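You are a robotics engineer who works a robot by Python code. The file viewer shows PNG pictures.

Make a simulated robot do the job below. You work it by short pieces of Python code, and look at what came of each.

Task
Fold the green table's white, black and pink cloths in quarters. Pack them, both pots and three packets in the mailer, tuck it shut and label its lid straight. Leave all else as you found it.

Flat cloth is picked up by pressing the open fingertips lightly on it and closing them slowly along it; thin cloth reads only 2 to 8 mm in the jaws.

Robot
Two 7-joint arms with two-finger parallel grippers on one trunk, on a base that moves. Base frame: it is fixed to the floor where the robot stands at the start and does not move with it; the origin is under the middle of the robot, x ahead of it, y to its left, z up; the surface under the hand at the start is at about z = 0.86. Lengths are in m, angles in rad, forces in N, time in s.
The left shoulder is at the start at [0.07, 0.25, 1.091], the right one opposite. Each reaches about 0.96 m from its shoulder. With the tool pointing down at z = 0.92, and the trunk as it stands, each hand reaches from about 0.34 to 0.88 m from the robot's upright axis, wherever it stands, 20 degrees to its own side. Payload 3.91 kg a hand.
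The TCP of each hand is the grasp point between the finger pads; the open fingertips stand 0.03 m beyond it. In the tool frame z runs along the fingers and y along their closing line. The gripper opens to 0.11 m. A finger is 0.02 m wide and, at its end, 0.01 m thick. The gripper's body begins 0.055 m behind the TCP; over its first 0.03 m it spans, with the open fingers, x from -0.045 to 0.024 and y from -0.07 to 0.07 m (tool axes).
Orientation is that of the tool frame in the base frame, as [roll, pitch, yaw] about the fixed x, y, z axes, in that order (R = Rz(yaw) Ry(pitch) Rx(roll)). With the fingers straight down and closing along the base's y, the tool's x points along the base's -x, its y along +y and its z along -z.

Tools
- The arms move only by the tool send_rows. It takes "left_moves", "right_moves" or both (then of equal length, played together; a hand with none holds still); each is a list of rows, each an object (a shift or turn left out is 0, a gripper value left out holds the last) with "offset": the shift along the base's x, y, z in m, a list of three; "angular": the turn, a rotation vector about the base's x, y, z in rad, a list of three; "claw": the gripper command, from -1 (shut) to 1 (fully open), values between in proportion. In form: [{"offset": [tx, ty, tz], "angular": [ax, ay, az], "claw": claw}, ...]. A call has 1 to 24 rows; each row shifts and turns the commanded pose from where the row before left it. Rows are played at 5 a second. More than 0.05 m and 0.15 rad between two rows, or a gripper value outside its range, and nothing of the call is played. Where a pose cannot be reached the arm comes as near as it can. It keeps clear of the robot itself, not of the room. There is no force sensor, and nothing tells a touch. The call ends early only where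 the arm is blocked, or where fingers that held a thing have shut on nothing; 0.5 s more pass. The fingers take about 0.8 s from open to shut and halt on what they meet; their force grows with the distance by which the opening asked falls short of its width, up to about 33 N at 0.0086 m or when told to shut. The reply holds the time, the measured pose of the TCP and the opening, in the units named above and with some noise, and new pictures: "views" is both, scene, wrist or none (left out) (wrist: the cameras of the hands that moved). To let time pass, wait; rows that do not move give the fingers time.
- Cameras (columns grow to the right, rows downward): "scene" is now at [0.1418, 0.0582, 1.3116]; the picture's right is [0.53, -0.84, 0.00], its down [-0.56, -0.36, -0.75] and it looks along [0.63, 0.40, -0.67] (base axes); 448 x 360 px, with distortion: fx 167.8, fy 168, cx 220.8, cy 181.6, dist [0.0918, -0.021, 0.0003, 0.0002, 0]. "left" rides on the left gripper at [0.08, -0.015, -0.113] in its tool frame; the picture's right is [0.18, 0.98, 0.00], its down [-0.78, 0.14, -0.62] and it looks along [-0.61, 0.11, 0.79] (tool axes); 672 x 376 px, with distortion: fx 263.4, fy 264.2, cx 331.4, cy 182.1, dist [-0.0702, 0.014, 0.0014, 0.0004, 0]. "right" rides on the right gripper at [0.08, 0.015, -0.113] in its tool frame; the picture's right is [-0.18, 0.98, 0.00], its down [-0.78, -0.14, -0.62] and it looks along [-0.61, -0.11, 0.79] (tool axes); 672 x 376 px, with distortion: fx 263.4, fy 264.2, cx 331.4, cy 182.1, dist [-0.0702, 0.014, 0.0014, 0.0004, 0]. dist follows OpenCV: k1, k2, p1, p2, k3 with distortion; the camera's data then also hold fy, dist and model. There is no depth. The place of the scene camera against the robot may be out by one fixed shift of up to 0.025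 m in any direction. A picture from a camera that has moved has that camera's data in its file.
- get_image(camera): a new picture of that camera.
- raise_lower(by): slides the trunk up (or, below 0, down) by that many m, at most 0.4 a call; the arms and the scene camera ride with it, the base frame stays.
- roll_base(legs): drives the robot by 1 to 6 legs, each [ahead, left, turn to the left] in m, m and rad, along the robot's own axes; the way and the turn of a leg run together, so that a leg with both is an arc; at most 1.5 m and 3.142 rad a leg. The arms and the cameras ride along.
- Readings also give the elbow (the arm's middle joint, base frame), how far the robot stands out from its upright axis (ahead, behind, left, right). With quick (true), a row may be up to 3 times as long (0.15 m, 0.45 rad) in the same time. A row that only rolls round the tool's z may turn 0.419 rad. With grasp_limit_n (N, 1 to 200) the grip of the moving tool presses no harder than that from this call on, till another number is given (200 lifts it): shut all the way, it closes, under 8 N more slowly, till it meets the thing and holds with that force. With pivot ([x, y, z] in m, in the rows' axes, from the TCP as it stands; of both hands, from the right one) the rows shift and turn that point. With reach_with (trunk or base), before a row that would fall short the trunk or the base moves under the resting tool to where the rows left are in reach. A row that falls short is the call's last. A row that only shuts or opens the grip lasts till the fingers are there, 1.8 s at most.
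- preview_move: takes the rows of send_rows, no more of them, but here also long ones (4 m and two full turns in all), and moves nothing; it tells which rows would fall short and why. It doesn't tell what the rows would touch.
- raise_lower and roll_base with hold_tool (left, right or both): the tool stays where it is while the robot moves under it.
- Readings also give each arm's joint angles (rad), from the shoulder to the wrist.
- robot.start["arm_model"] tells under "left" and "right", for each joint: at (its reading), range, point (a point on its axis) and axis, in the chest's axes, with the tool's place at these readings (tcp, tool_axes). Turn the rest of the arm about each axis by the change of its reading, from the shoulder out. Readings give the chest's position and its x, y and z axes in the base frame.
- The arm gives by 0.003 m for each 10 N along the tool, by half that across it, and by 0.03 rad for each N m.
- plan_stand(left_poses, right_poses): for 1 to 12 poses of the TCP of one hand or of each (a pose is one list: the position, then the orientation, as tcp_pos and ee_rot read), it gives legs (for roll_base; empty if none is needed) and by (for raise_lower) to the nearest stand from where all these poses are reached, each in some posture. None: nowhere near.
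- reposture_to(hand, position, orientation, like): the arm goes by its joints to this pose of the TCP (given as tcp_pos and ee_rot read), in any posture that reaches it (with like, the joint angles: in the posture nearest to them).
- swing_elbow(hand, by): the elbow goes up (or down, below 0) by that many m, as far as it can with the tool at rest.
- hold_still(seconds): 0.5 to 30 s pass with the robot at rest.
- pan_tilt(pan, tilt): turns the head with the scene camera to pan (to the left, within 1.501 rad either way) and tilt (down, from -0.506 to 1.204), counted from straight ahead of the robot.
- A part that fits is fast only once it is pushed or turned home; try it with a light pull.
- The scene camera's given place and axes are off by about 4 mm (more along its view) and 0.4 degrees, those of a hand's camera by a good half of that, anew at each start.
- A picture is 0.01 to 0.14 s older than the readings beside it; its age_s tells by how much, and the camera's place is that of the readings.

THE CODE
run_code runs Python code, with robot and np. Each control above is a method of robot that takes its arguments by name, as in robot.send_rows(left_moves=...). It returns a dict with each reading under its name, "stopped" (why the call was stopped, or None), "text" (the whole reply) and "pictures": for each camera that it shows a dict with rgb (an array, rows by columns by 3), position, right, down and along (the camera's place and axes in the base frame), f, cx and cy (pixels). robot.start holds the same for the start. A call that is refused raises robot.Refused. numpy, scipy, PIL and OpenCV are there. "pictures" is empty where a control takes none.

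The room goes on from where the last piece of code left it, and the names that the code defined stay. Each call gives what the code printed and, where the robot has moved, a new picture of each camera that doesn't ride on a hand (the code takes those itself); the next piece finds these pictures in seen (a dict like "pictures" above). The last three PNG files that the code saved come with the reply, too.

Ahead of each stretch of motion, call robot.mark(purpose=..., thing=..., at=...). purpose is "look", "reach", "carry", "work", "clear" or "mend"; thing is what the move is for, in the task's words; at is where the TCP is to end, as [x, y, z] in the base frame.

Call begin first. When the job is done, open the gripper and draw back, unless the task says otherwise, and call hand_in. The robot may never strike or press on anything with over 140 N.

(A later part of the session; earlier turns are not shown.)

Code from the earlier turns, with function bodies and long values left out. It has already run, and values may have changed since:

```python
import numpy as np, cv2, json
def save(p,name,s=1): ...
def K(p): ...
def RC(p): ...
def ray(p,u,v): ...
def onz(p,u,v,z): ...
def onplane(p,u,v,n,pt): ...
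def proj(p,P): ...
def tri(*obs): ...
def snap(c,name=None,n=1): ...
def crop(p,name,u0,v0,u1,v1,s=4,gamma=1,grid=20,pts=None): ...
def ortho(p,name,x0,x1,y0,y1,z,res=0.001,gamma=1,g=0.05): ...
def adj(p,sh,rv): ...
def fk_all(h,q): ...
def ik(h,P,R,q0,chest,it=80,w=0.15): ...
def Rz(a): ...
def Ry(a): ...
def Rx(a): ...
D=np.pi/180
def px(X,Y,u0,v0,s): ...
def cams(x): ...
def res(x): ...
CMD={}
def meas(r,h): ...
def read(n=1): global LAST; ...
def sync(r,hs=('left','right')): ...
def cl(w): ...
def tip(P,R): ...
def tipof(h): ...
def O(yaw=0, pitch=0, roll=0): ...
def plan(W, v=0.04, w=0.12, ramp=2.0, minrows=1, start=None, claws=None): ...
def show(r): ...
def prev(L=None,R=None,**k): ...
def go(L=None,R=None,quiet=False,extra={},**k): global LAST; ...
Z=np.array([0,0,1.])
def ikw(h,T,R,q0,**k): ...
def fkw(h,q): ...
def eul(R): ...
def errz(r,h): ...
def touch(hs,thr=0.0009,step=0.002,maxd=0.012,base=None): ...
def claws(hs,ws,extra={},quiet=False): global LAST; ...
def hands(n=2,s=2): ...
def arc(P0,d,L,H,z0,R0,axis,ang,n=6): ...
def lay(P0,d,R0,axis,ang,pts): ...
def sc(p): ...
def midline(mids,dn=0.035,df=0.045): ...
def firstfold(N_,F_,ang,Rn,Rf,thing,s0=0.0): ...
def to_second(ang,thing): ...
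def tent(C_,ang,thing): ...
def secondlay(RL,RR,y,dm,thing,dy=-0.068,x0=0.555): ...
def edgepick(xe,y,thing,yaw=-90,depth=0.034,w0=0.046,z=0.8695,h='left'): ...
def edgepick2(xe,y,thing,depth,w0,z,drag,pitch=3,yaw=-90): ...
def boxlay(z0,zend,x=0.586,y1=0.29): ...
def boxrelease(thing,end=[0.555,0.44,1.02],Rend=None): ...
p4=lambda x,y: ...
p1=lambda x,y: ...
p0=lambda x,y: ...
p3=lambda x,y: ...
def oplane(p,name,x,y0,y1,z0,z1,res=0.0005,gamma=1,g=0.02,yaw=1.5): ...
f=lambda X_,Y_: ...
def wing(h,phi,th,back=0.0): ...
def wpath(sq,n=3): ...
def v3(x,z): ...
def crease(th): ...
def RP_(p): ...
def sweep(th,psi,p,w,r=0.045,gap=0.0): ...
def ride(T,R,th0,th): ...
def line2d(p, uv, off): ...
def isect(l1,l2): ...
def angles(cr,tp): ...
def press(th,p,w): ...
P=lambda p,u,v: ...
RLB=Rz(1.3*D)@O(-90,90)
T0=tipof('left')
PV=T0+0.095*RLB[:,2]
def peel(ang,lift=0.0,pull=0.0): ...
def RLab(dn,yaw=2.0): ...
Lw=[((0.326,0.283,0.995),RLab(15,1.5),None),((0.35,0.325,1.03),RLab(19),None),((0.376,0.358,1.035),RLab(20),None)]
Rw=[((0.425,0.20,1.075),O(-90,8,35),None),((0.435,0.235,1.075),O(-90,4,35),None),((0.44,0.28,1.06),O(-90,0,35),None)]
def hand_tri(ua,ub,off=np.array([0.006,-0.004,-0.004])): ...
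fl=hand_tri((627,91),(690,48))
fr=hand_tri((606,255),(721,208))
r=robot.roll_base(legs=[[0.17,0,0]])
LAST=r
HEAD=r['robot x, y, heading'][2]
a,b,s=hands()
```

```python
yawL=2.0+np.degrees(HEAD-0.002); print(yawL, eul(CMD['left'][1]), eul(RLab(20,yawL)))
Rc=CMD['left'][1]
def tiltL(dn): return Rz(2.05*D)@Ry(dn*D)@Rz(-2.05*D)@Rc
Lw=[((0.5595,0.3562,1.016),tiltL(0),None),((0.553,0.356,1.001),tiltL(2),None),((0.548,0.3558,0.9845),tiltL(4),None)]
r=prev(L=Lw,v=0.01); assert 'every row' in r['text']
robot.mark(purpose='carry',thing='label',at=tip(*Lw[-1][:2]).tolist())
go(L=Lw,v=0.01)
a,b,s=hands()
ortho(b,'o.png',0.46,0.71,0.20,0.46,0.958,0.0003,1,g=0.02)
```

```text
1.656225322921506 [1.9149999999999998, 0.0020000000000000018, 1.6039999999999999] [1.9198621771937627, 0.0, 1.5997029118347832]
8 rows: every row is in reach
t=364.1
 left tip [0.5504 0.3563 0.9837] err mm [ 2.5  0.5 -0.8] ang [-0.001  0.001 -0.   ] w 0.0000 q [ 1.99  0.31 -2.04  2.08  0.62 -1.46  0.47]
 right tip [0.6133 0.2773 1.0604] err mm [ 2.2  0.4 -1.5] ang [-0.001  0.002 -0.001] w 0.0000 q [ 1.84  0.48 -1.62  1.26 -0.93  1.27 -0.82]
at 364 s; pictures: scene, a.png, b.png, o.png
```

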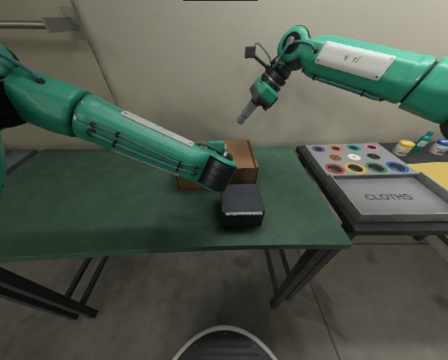

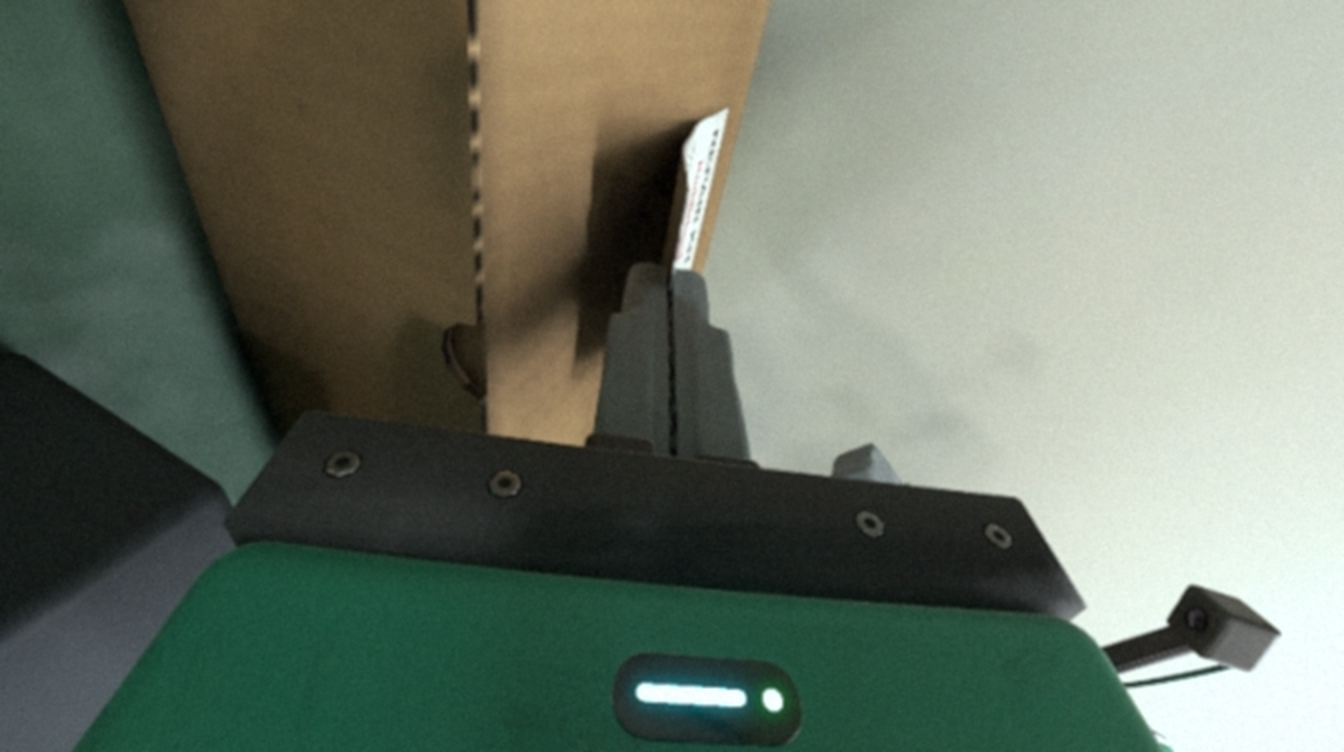

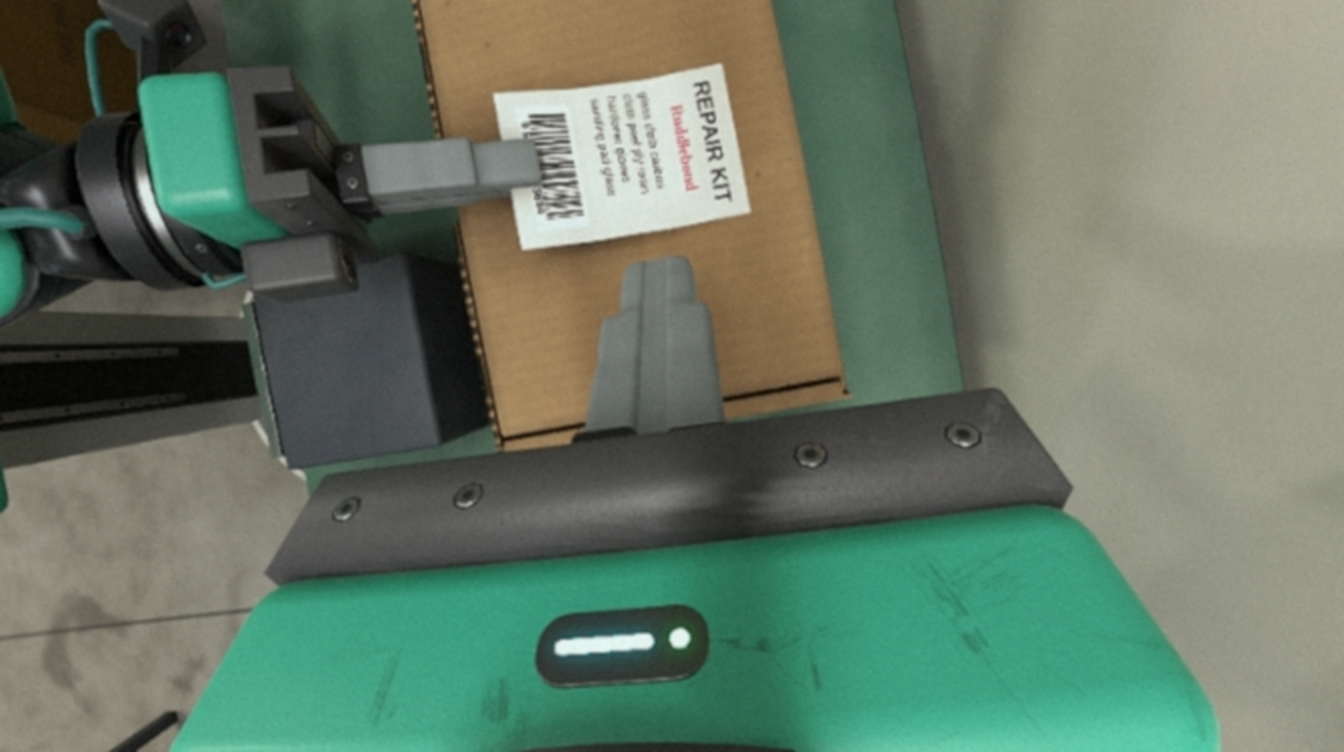

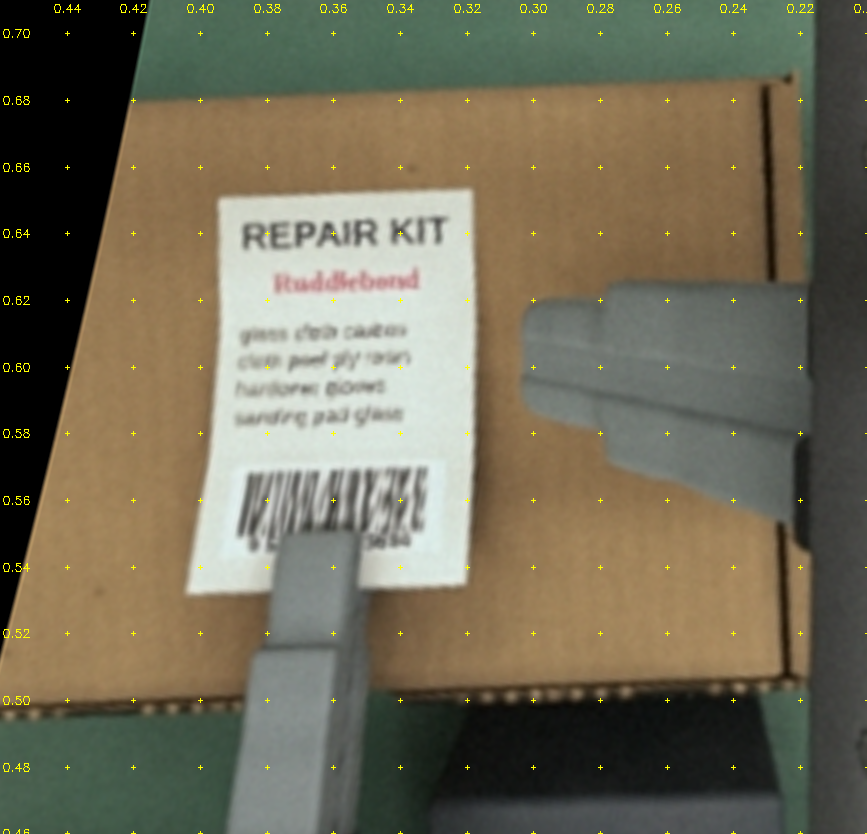

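```python
RPR=Rz(2.1*D)@O(-90,0,0)
LC=np.array([0.5935,0.3545,0])   # label centre, in commanded right-hand coordinates
def lab(u,v_,z): return LC+Rz(2.1*D)@np.array([u,v_,0])+z*Z
Rw=[((0.625,0.325,1.02),Rz(2*D)@O(-90,0,15),None),(lab(0.041,0,0.98),RPR,None),(lab(0.041,0,0.9625),RPR,None)]
r=prev(R=Rw,v=[0.035,0.03,0.012]); assert 'every row' in r['text']
robot.mark(purpose='work',thing='label',at=lab(0.041,0,0.988).tolist())
go(R=Rw,v=[0.035,0.03,0.012])
touch(['right'],thr=0.0013,step=0.002,maxd=0.0079)
a,b,s=hands()
```

```text
9 rows: every row is in reach
t=366.2
 left tip [0.5504 0.3567 0.984 ] err mm [ 2.4  0.9 -0.6] ang [-0.001 -0.001 -0.   ] w 0.0000 q [ 1.99  0.31 -2.04  2.08  0.62 -1.46  0.47]
 right tip [0.6368 0.357  0.9608] err mm [ 2.4  1.  -1.7] ang [-0.     0.004  0.001] w 0.0000 q [ 1.85  0.   -1.87  0.9  -1.17  1.52 -0.77]
right cmd 0.9605 err 0.2
right cmd 0.9585 err 1.9
t=367.0
 left tip [0.5505 0.3566 0.984 ] err mm [ 2.5  0.8 -0.6] ang [-0.001 -0.001 -0.   ] w 0.0000 q [ 1.99  0.31 -2.04  2.08  0.62 -1.46  0.47]
 right tip [0.6367 0.3573 0.9587] err mm [2.2 1.2 0.2] ang [0.002 0.002 0.001] w 0.0000 q [ 1.85  0.   -1.87  0.9  -1.17  1.51 -0.77]
at 367 s; pictures: scene, a.png, b.png
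```

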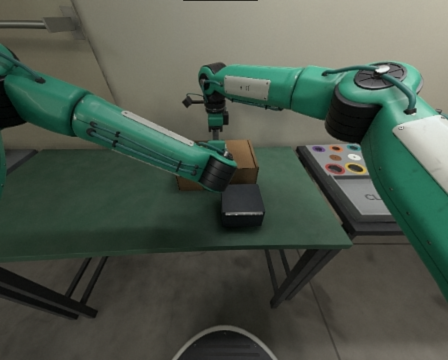

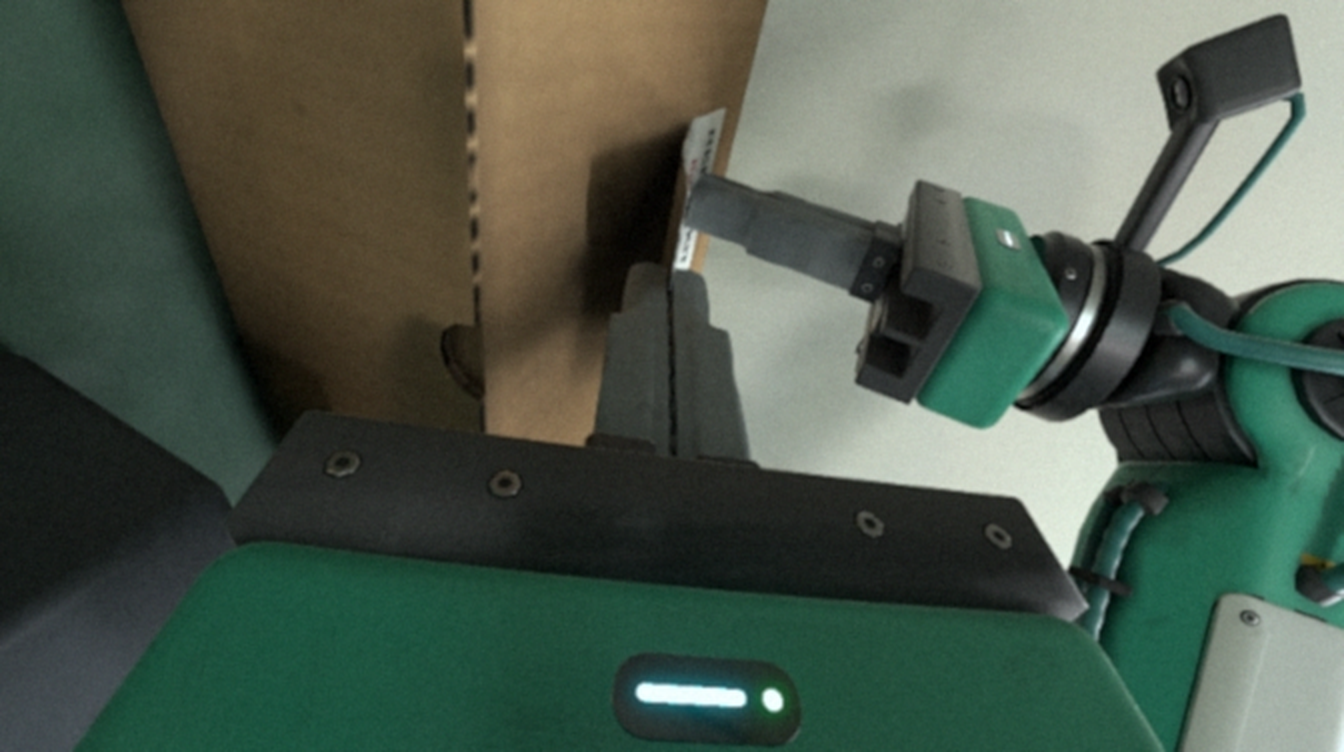

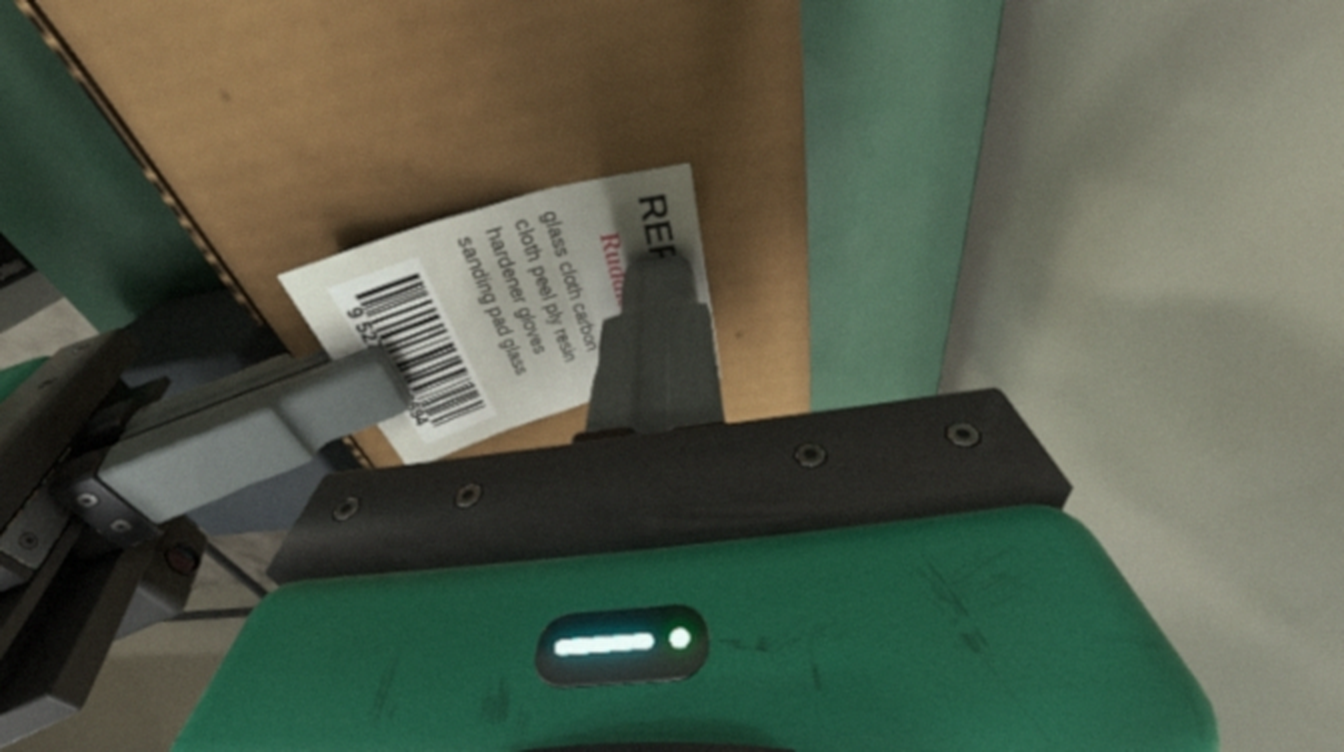

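```python
R0=CMD['left'][1]; P0=tipof('left')
RLf=Rz(-40*D)@O(-90,60)
Lw=[(P0+[-0.018,-0.0006,0.001],R0,0.014),(P0+[-0.036,0,0.008],R0,0.014),((0.497,0.42,1.015),Rz(-12*D)@O(-90,63),0.02),((0.50,0.53,1.025),RLf,0.03)]
vv=[0.012,0.02,0.035,0.04]
r=prev(L=Lw,v=vv); assert 'every row' in r['text']
robot.mark(purpose='clear',thing='label',at=tip(*Lw[-1][:2]).tolist())
claws(['left'],[0.014],quiet=True)
go(L=Lw,v=vv)
a,b,s=hands()
```

```text
11 rows: every row is in reach
t=371.3
 left tip [0.5018 0.5305 1.0243] err mm [ 1.8  0.6 -0.7] ang [-0.004  0.002  0.   ] w 0.0310 q [ 2.27  1.18 -2.24  2.23  1.21 -0.44 -0.92]
 right tip [0.6365 0.3571 0.9585] err mm [2.  1.2 0. ] ang [-0.002  0.002 -0.001] w 0.0000 q [ 1.84  0.   -1.88  0.9  -1.17  1.51 -0.77]
at 371 s; pictures: scene, a.png, b.png
```

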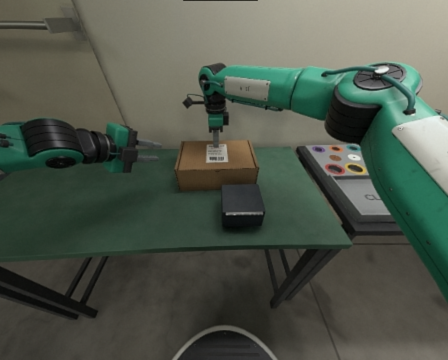

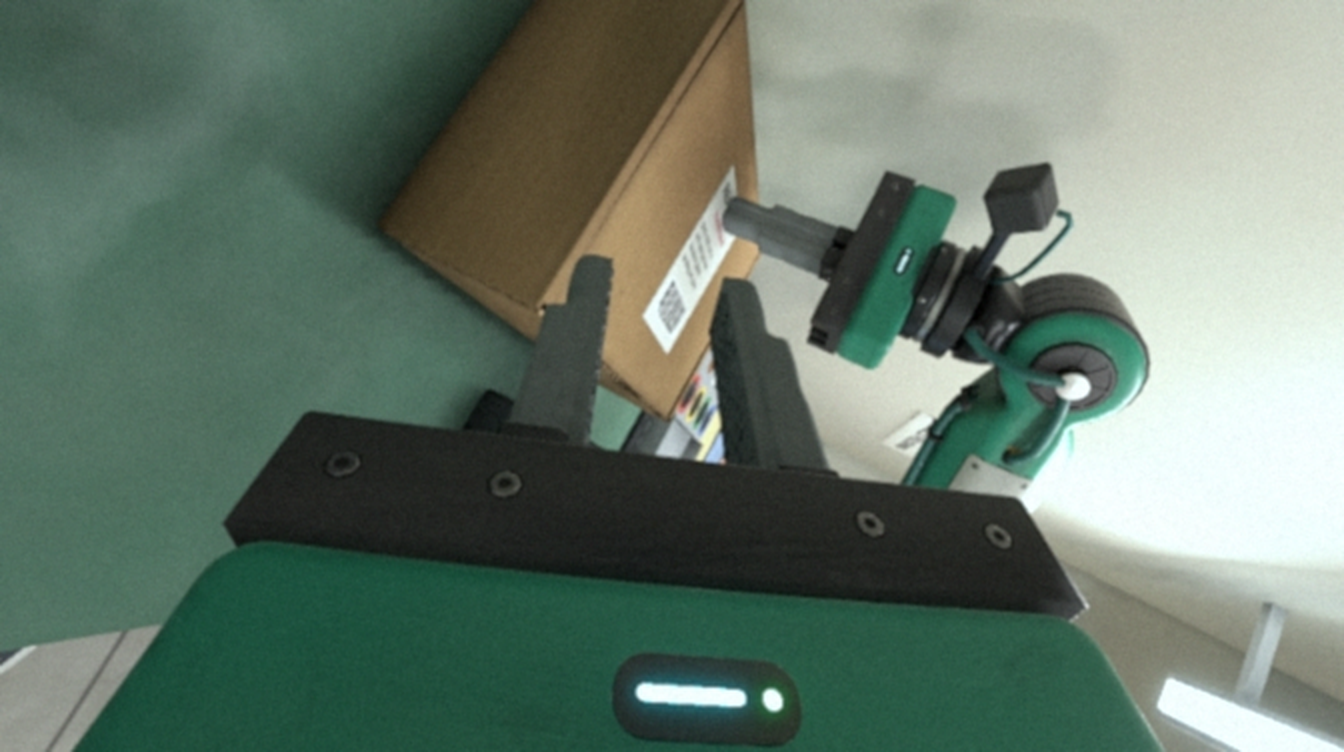

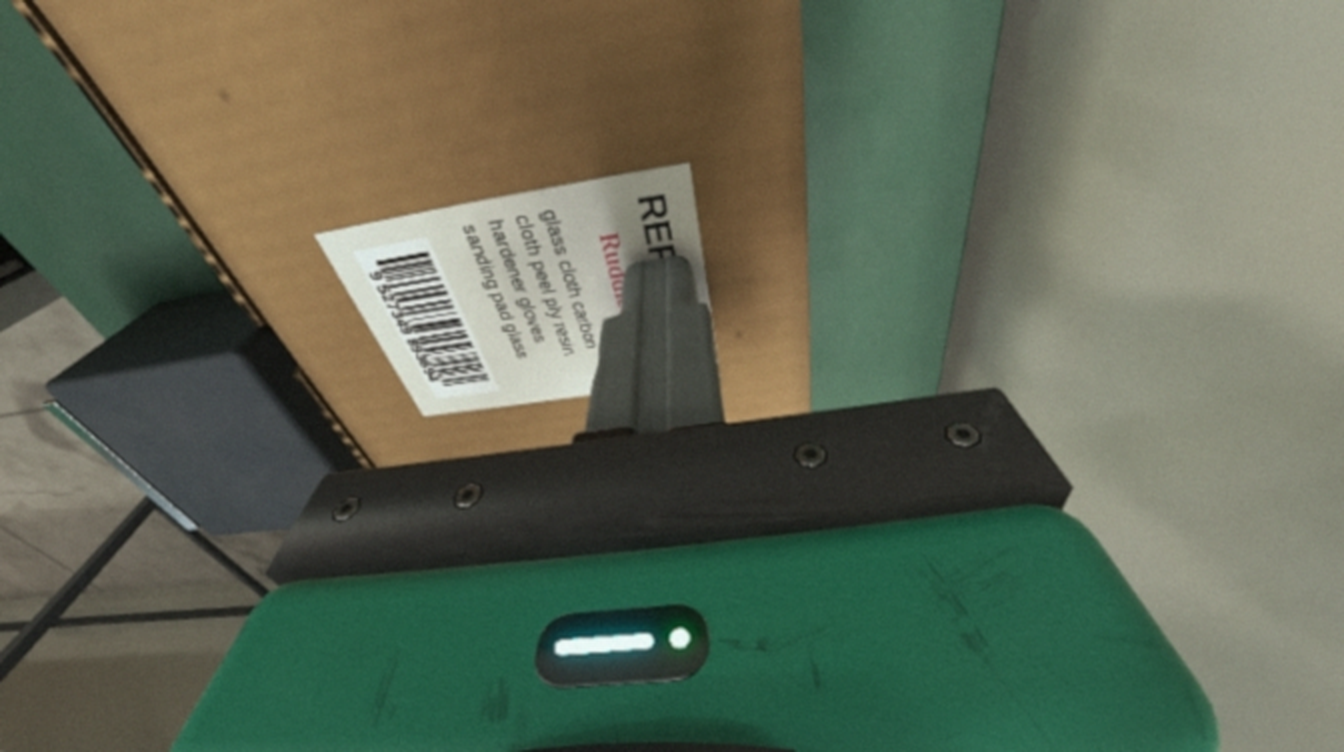

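```python
EB={'right':-0.0017}
def dab(u,v_,z0,thr=0.0014,maxd=0.0059):
    p=tipof('right'); q=lab(u,v_,z0)
    go(R=[((p[0],p[1],0.9665),RPR),((q[0],q[1],0.9665),RPR),(q,RPR)],v=[0.012,0.03,0.01],ramp=1,quiet=True)
    e=errz(LAST,'right')-EB['right']; print('dab',u,v_,'first err',round(e*1000,1))
    if e<thr: touch(['right'],thr=thr,step=0.0015,maxd=maxd,base=EB)
robot.mark(purpose='work',thing='label',at=lab(-0.041,0,0.987).tolist())
dab(0,0,0.958,maxd=0.0044)
dab(-0.041,0,0.9565,maxd=0.0044)
a,b,s=hands(); crop(s,'c.png',160,120,280,200,8,0.8)
```

```text
dab 0 0 first err 0.9
right cmd 0.9565 err 2.3
t=372.9
 left tip [0.5024 0.5301 1.024 ] err mm [ 2.4  0.2 -1. ] ang [-0.005  0.003  0.   ] w 0.0310 q [ 2.27  1.17 -2.24  2.23  1.21 -0.44 -0.92]
 right tip [0.5954 0.356  0.9571] err mm [1.9 1.5 0.6] ang [-0.     0.001 -0.   ] w 0.0000 q [ 1.89  0.08 -1.89  1.12 -1.15  1.46 -0.65]
dab -0.041 0 first err 0.9
right cmd 0.9550 err 1.1
right cmd 0.9535 err 2.6
t=375.3
 left tip [0.5023 0.53   1.024 ] err mm [ 2.3  0.1 -1. ] ang [-0.003  0.001 -0.001] w 0.0310 q [ 2.27  1.17 -2.24  2.23  1.21 -0.44 -0.92]
 right tip [0.5543 0.3544 0.9544] err mm [1.8 1.4 0.9] ang [-0.     0.001 -0.   ] w 0.0000 q [ 1.92  0.14 -1.88  1.31 -1.17  1.42 -0.53]
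at 375 s; pictures: scene, a.png, b.png, c.png
```

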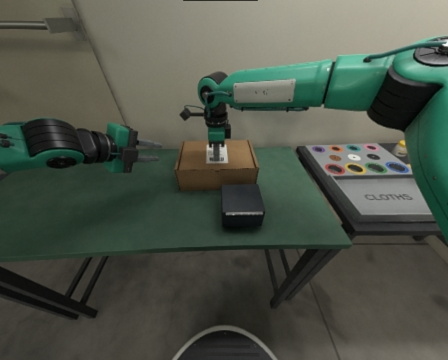

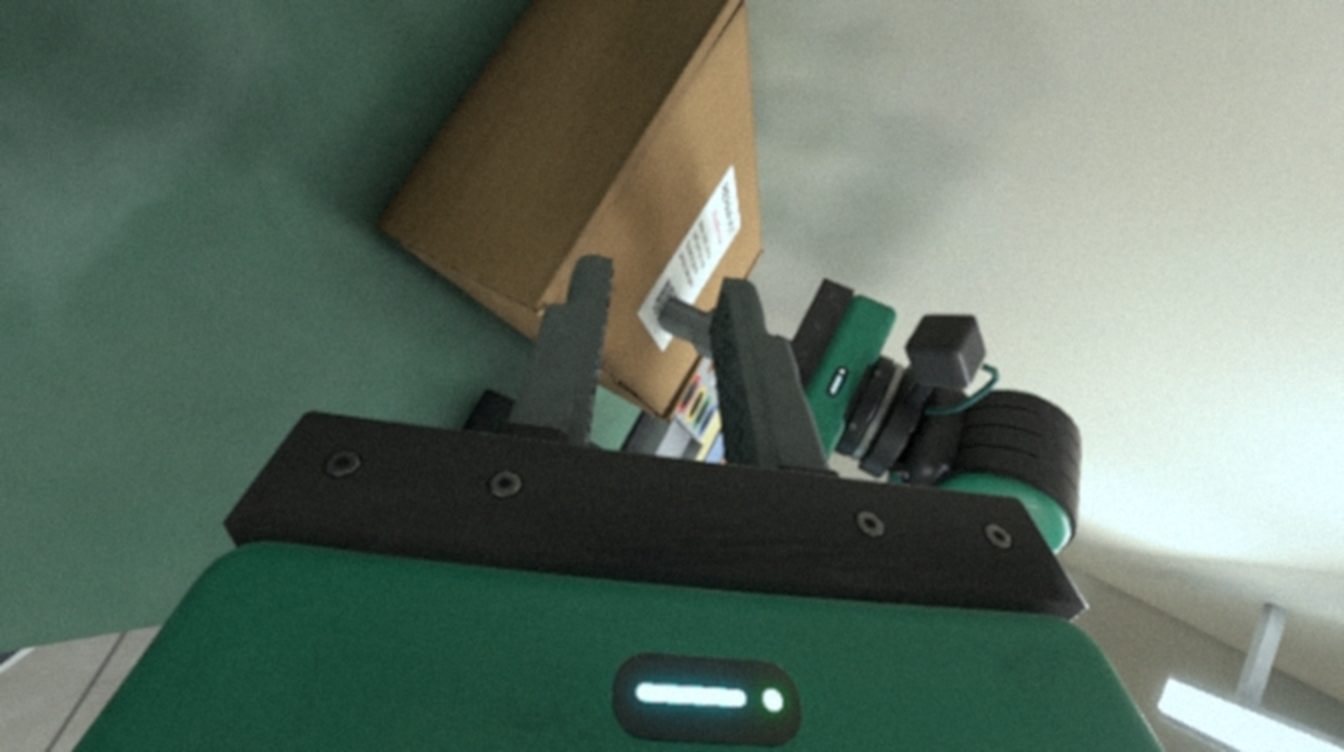

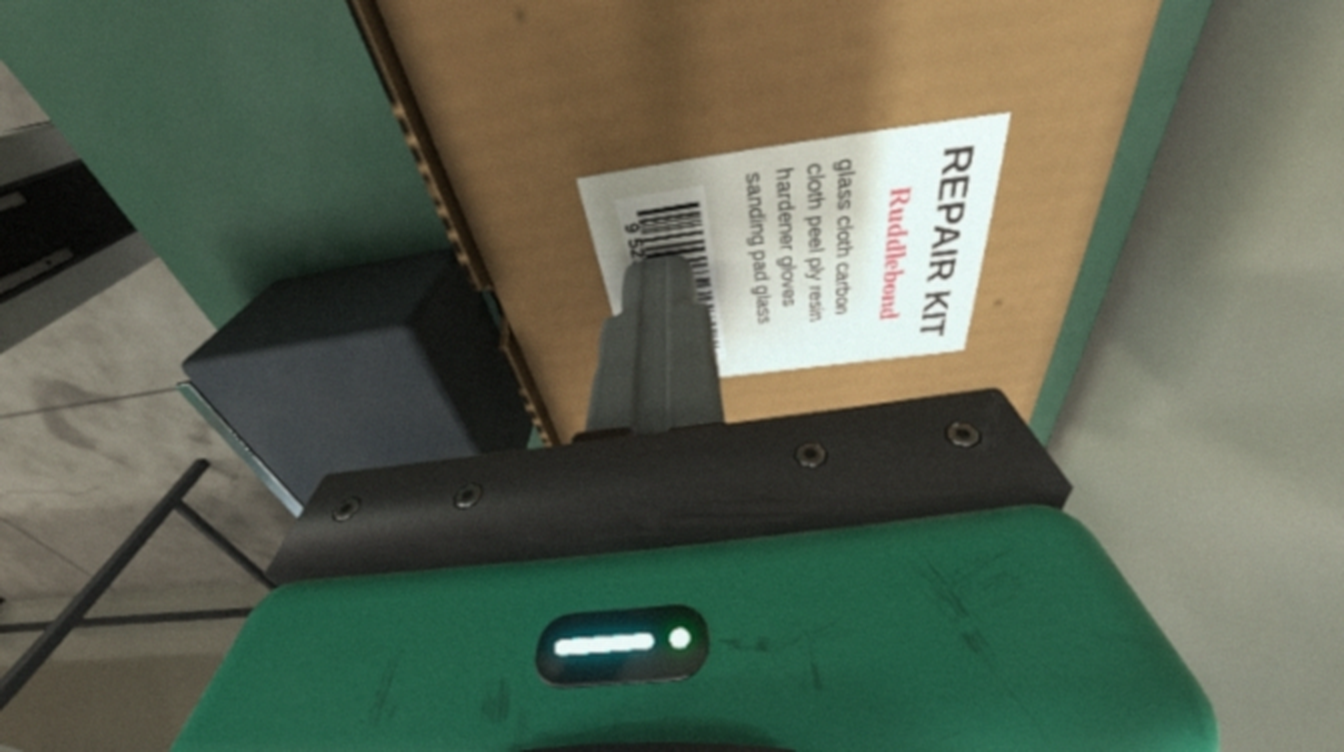

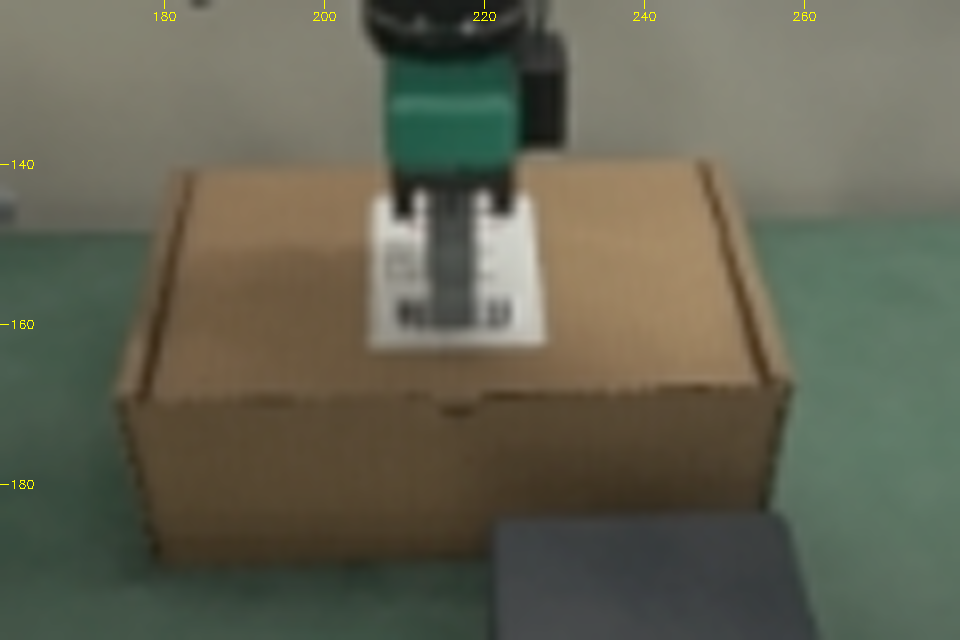

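```python
RC_=Rz(2.1*D)@O(-90,3,0)
robot.mark(purpose='work',thing='label',at=lab(0,-0.026,0.986).tolist())
go(R=[(lab(-0.041,0,0.968),RPR,0.0),(lab(-0.015,0.016,0.972),RC_,0.08),(lab(0,0.025,0.969),RC_,0.08)],v=0.012,minrows=7,quiet=True)
print(LAST['right_grip_width'])
go(R=[(lab(0,0.025,0.9553),RC_)],v=0.008,ramp=1)
a,b,s=hands()
```

```text
0.0797
t=378.3
 left tip [0.502  0.5298 1.024 ] err mm [ 2.  -0.1 -1. ] ang [-0.004  0.002  0.   ] w 0.0310 q [ 2.27  1.17 -2.24  2.23  1.2  -0.44 -0.92]
 right tip [0.5947 0.3803 0.9562] err mm [2.2 0.9 0.9] ang [-0.     0.004 -0.002] w 0.0797 q [ 1.89  0.04 -1.88  1.12 -1.2   1.43 -0.6 ]
at 378 s; pictures: scene, a.png, b.png
```

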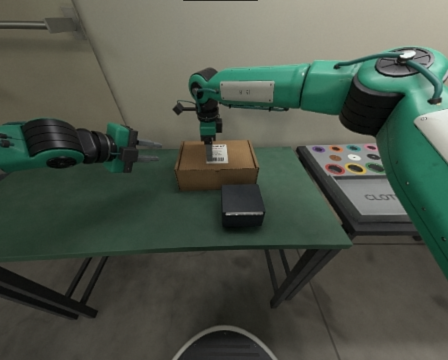

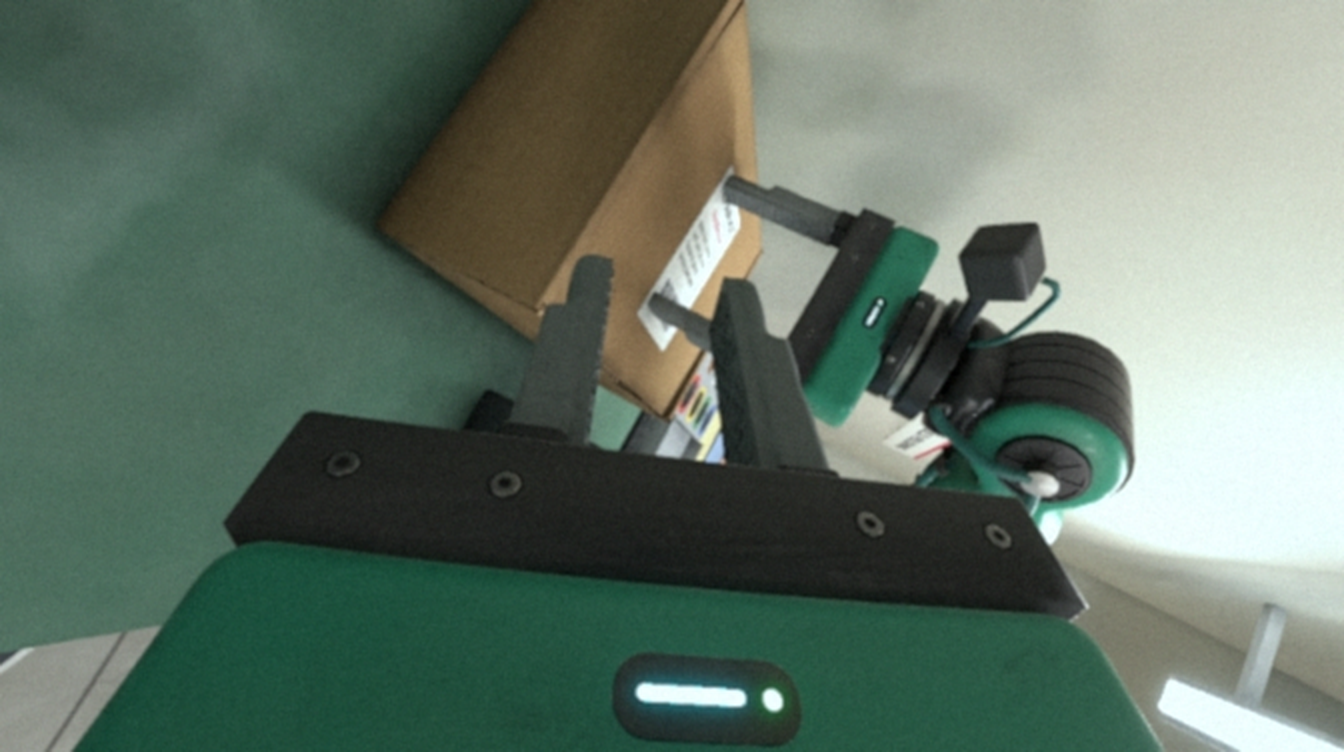

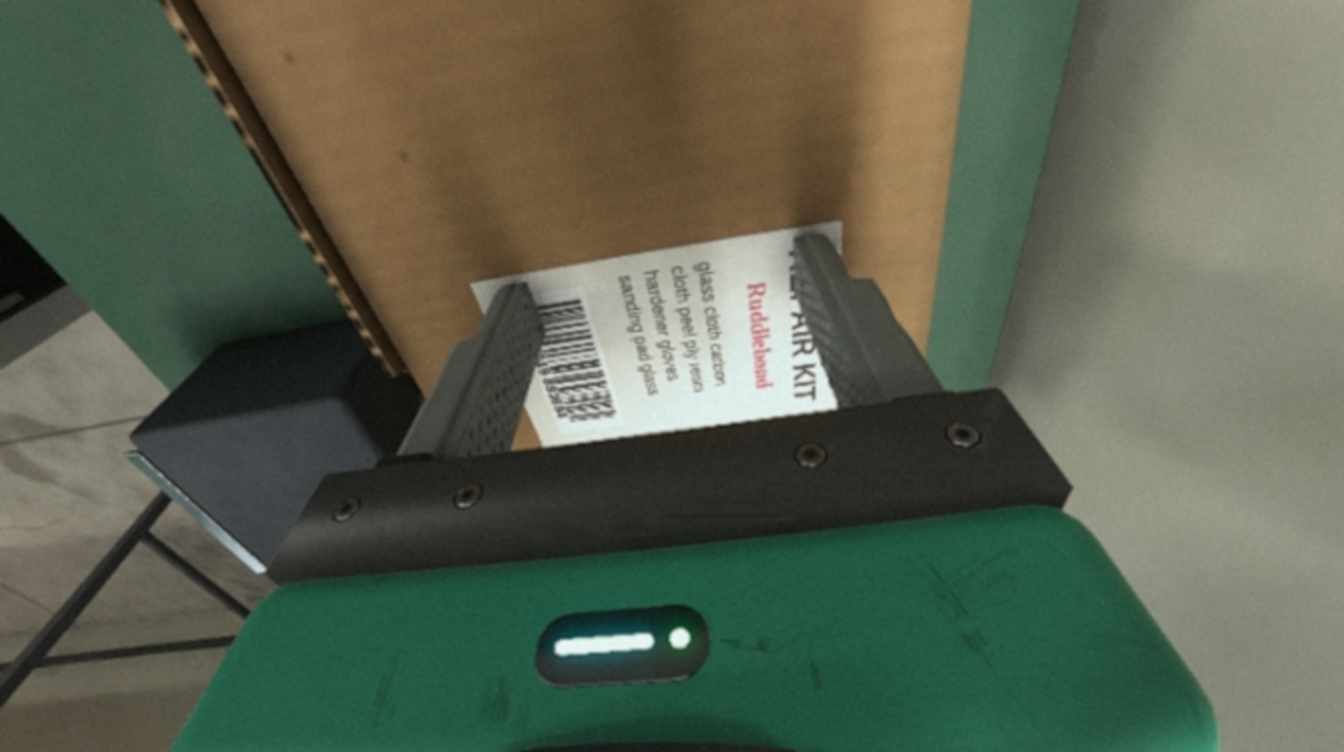

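```python
go(R=[(lab(0,0.025,0.968),RC_),(lab(0,-0.027,0.968),RC_),(lab(0,-0.027,0.955),RC_)],v=[0.012,0.03,0.008],ramp=1)
Rw=[(lab(0,-0.027,0.985),RC_,0.085),((0.585,0.29,1.06),O(-90,0,20),0.11),((0.575,0.27,1.13),O(-90,0,35),0.11)]
r=prev(R=Rw,v=0.035); assert 'every row' in r['text']
robot.mark(purpose='clear',thing='label',at=tip(*Rw[-1][:2]).tolist())
go(R=Rw,L=[(None,None,0.05),((0.497,0.55,1.04),None,0.09),((0.49,0.575,1.055),None,0.11)],v=0.035)
a,b,s=hands()
ortho(b,'o.png',0.46,0.71,0.19,0.52,0.957,0.0003,1,g=0.02)
```

```text
t=379.8
 left tip [0.5021 0.5299 1.0242] err mm [ 2.1 -0.  -0.8] ang [-0.004  0.002  0.   ] w 0.0310 q [ 2.27  1.18 -2.24  2.23  1.21 -0.44 -0.92]
 right tip [0.5965 0.329  0.9563] err mm [2.1 1.5 1.3] ang [-0.     0.004 -0.002] w 0.0797 q [ 1.91  0.16 -1.9   1.23 -1.2   1.41 -0.62]
8 rows: every row is in reach
t=382.5
 left tip [0.4925 0.5753 1.0534] err mm [ 2.5  0.4 -1.6] ang [-0.004  0.002 -0.002] w 0.1099 q [ 2.28  1.32 -2.13  2.21  1.54 -0.55 -1.29]
 right tip [0.5775 0.2704 1.1277] err mm [ 2.4  0.5 -2.3] ang [-0.004 -0.001 -0.003] w 0.1099 q [ 1.94  0.52 -1.59  1.33 -0.89  1.35 -0.74]
at 383 s; pictures: scene, a.png, b.png, o.png
```

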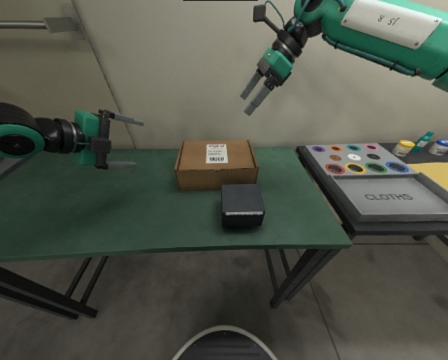

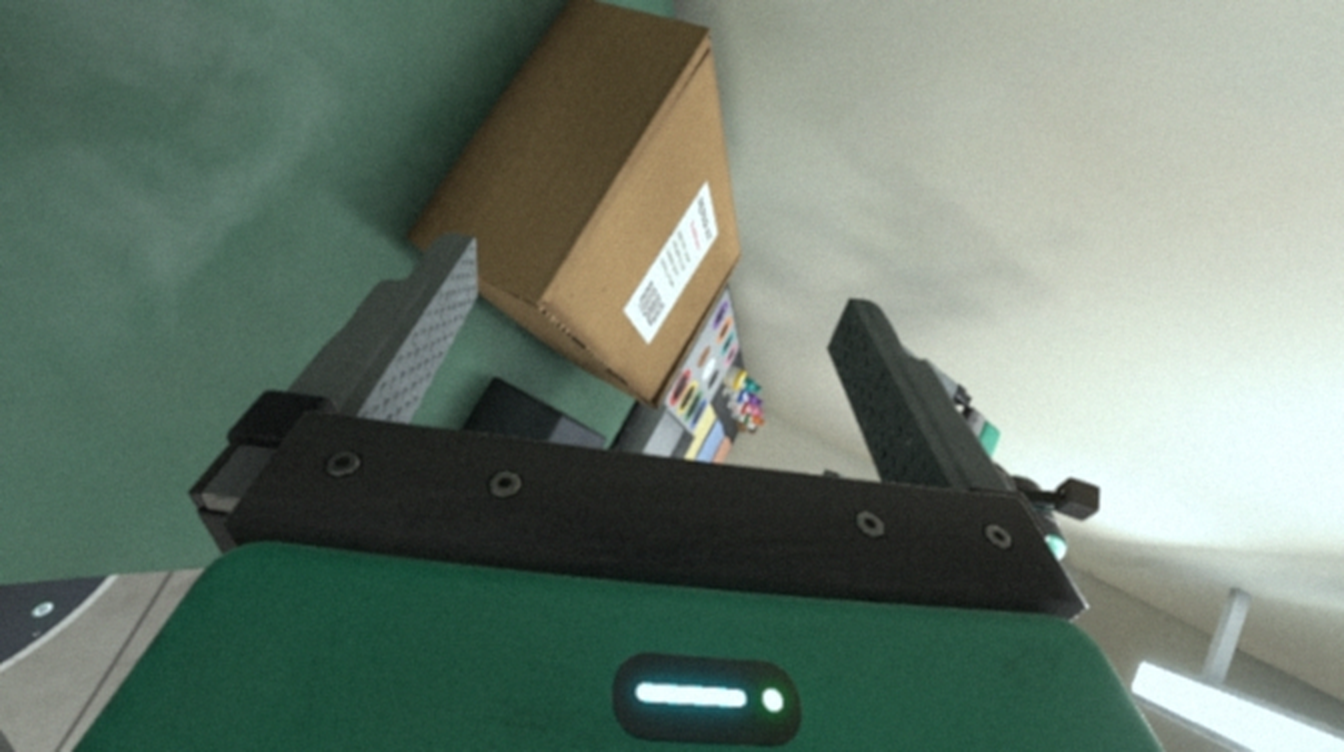

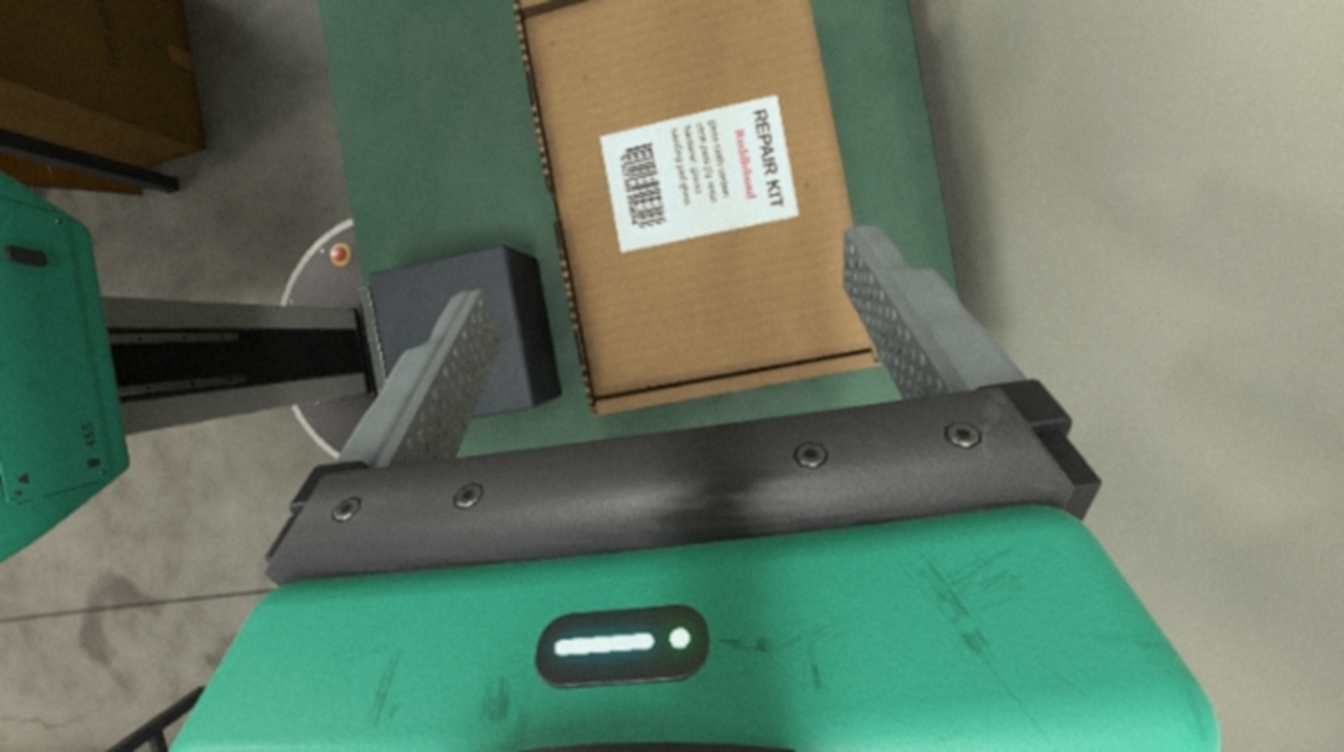

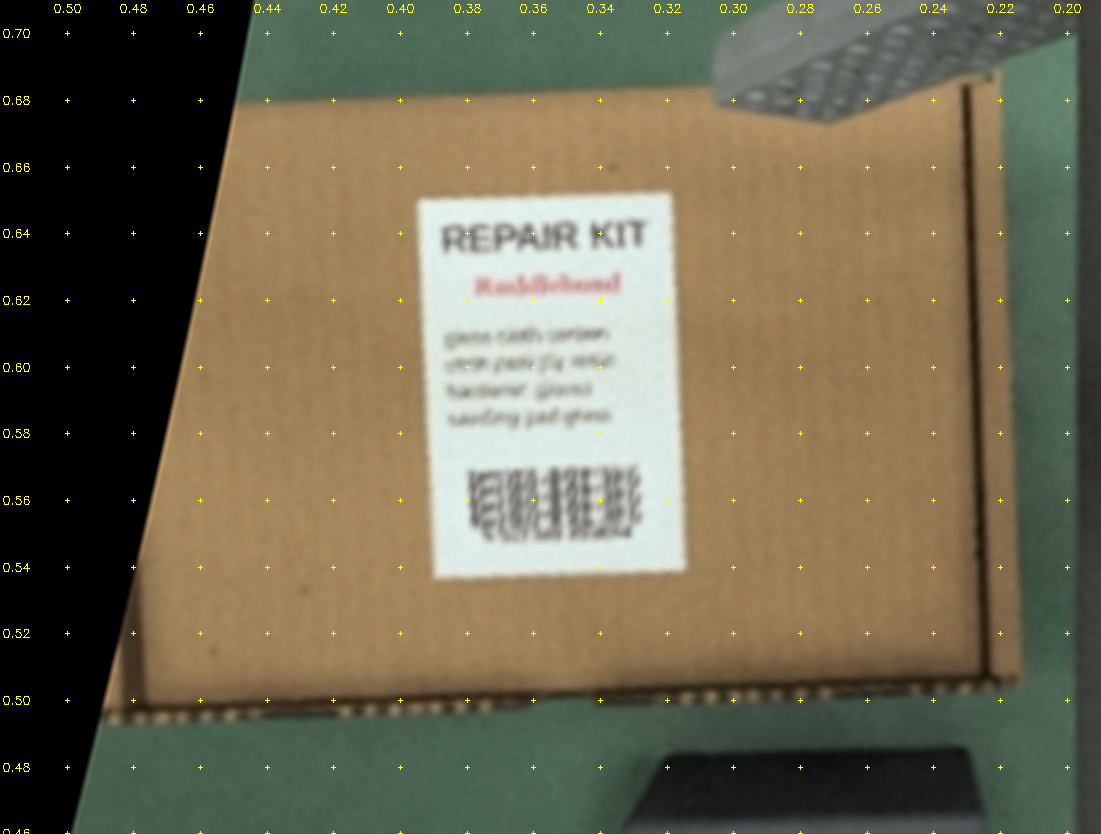

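Request:
hand_in()

```text
Handed in.
```

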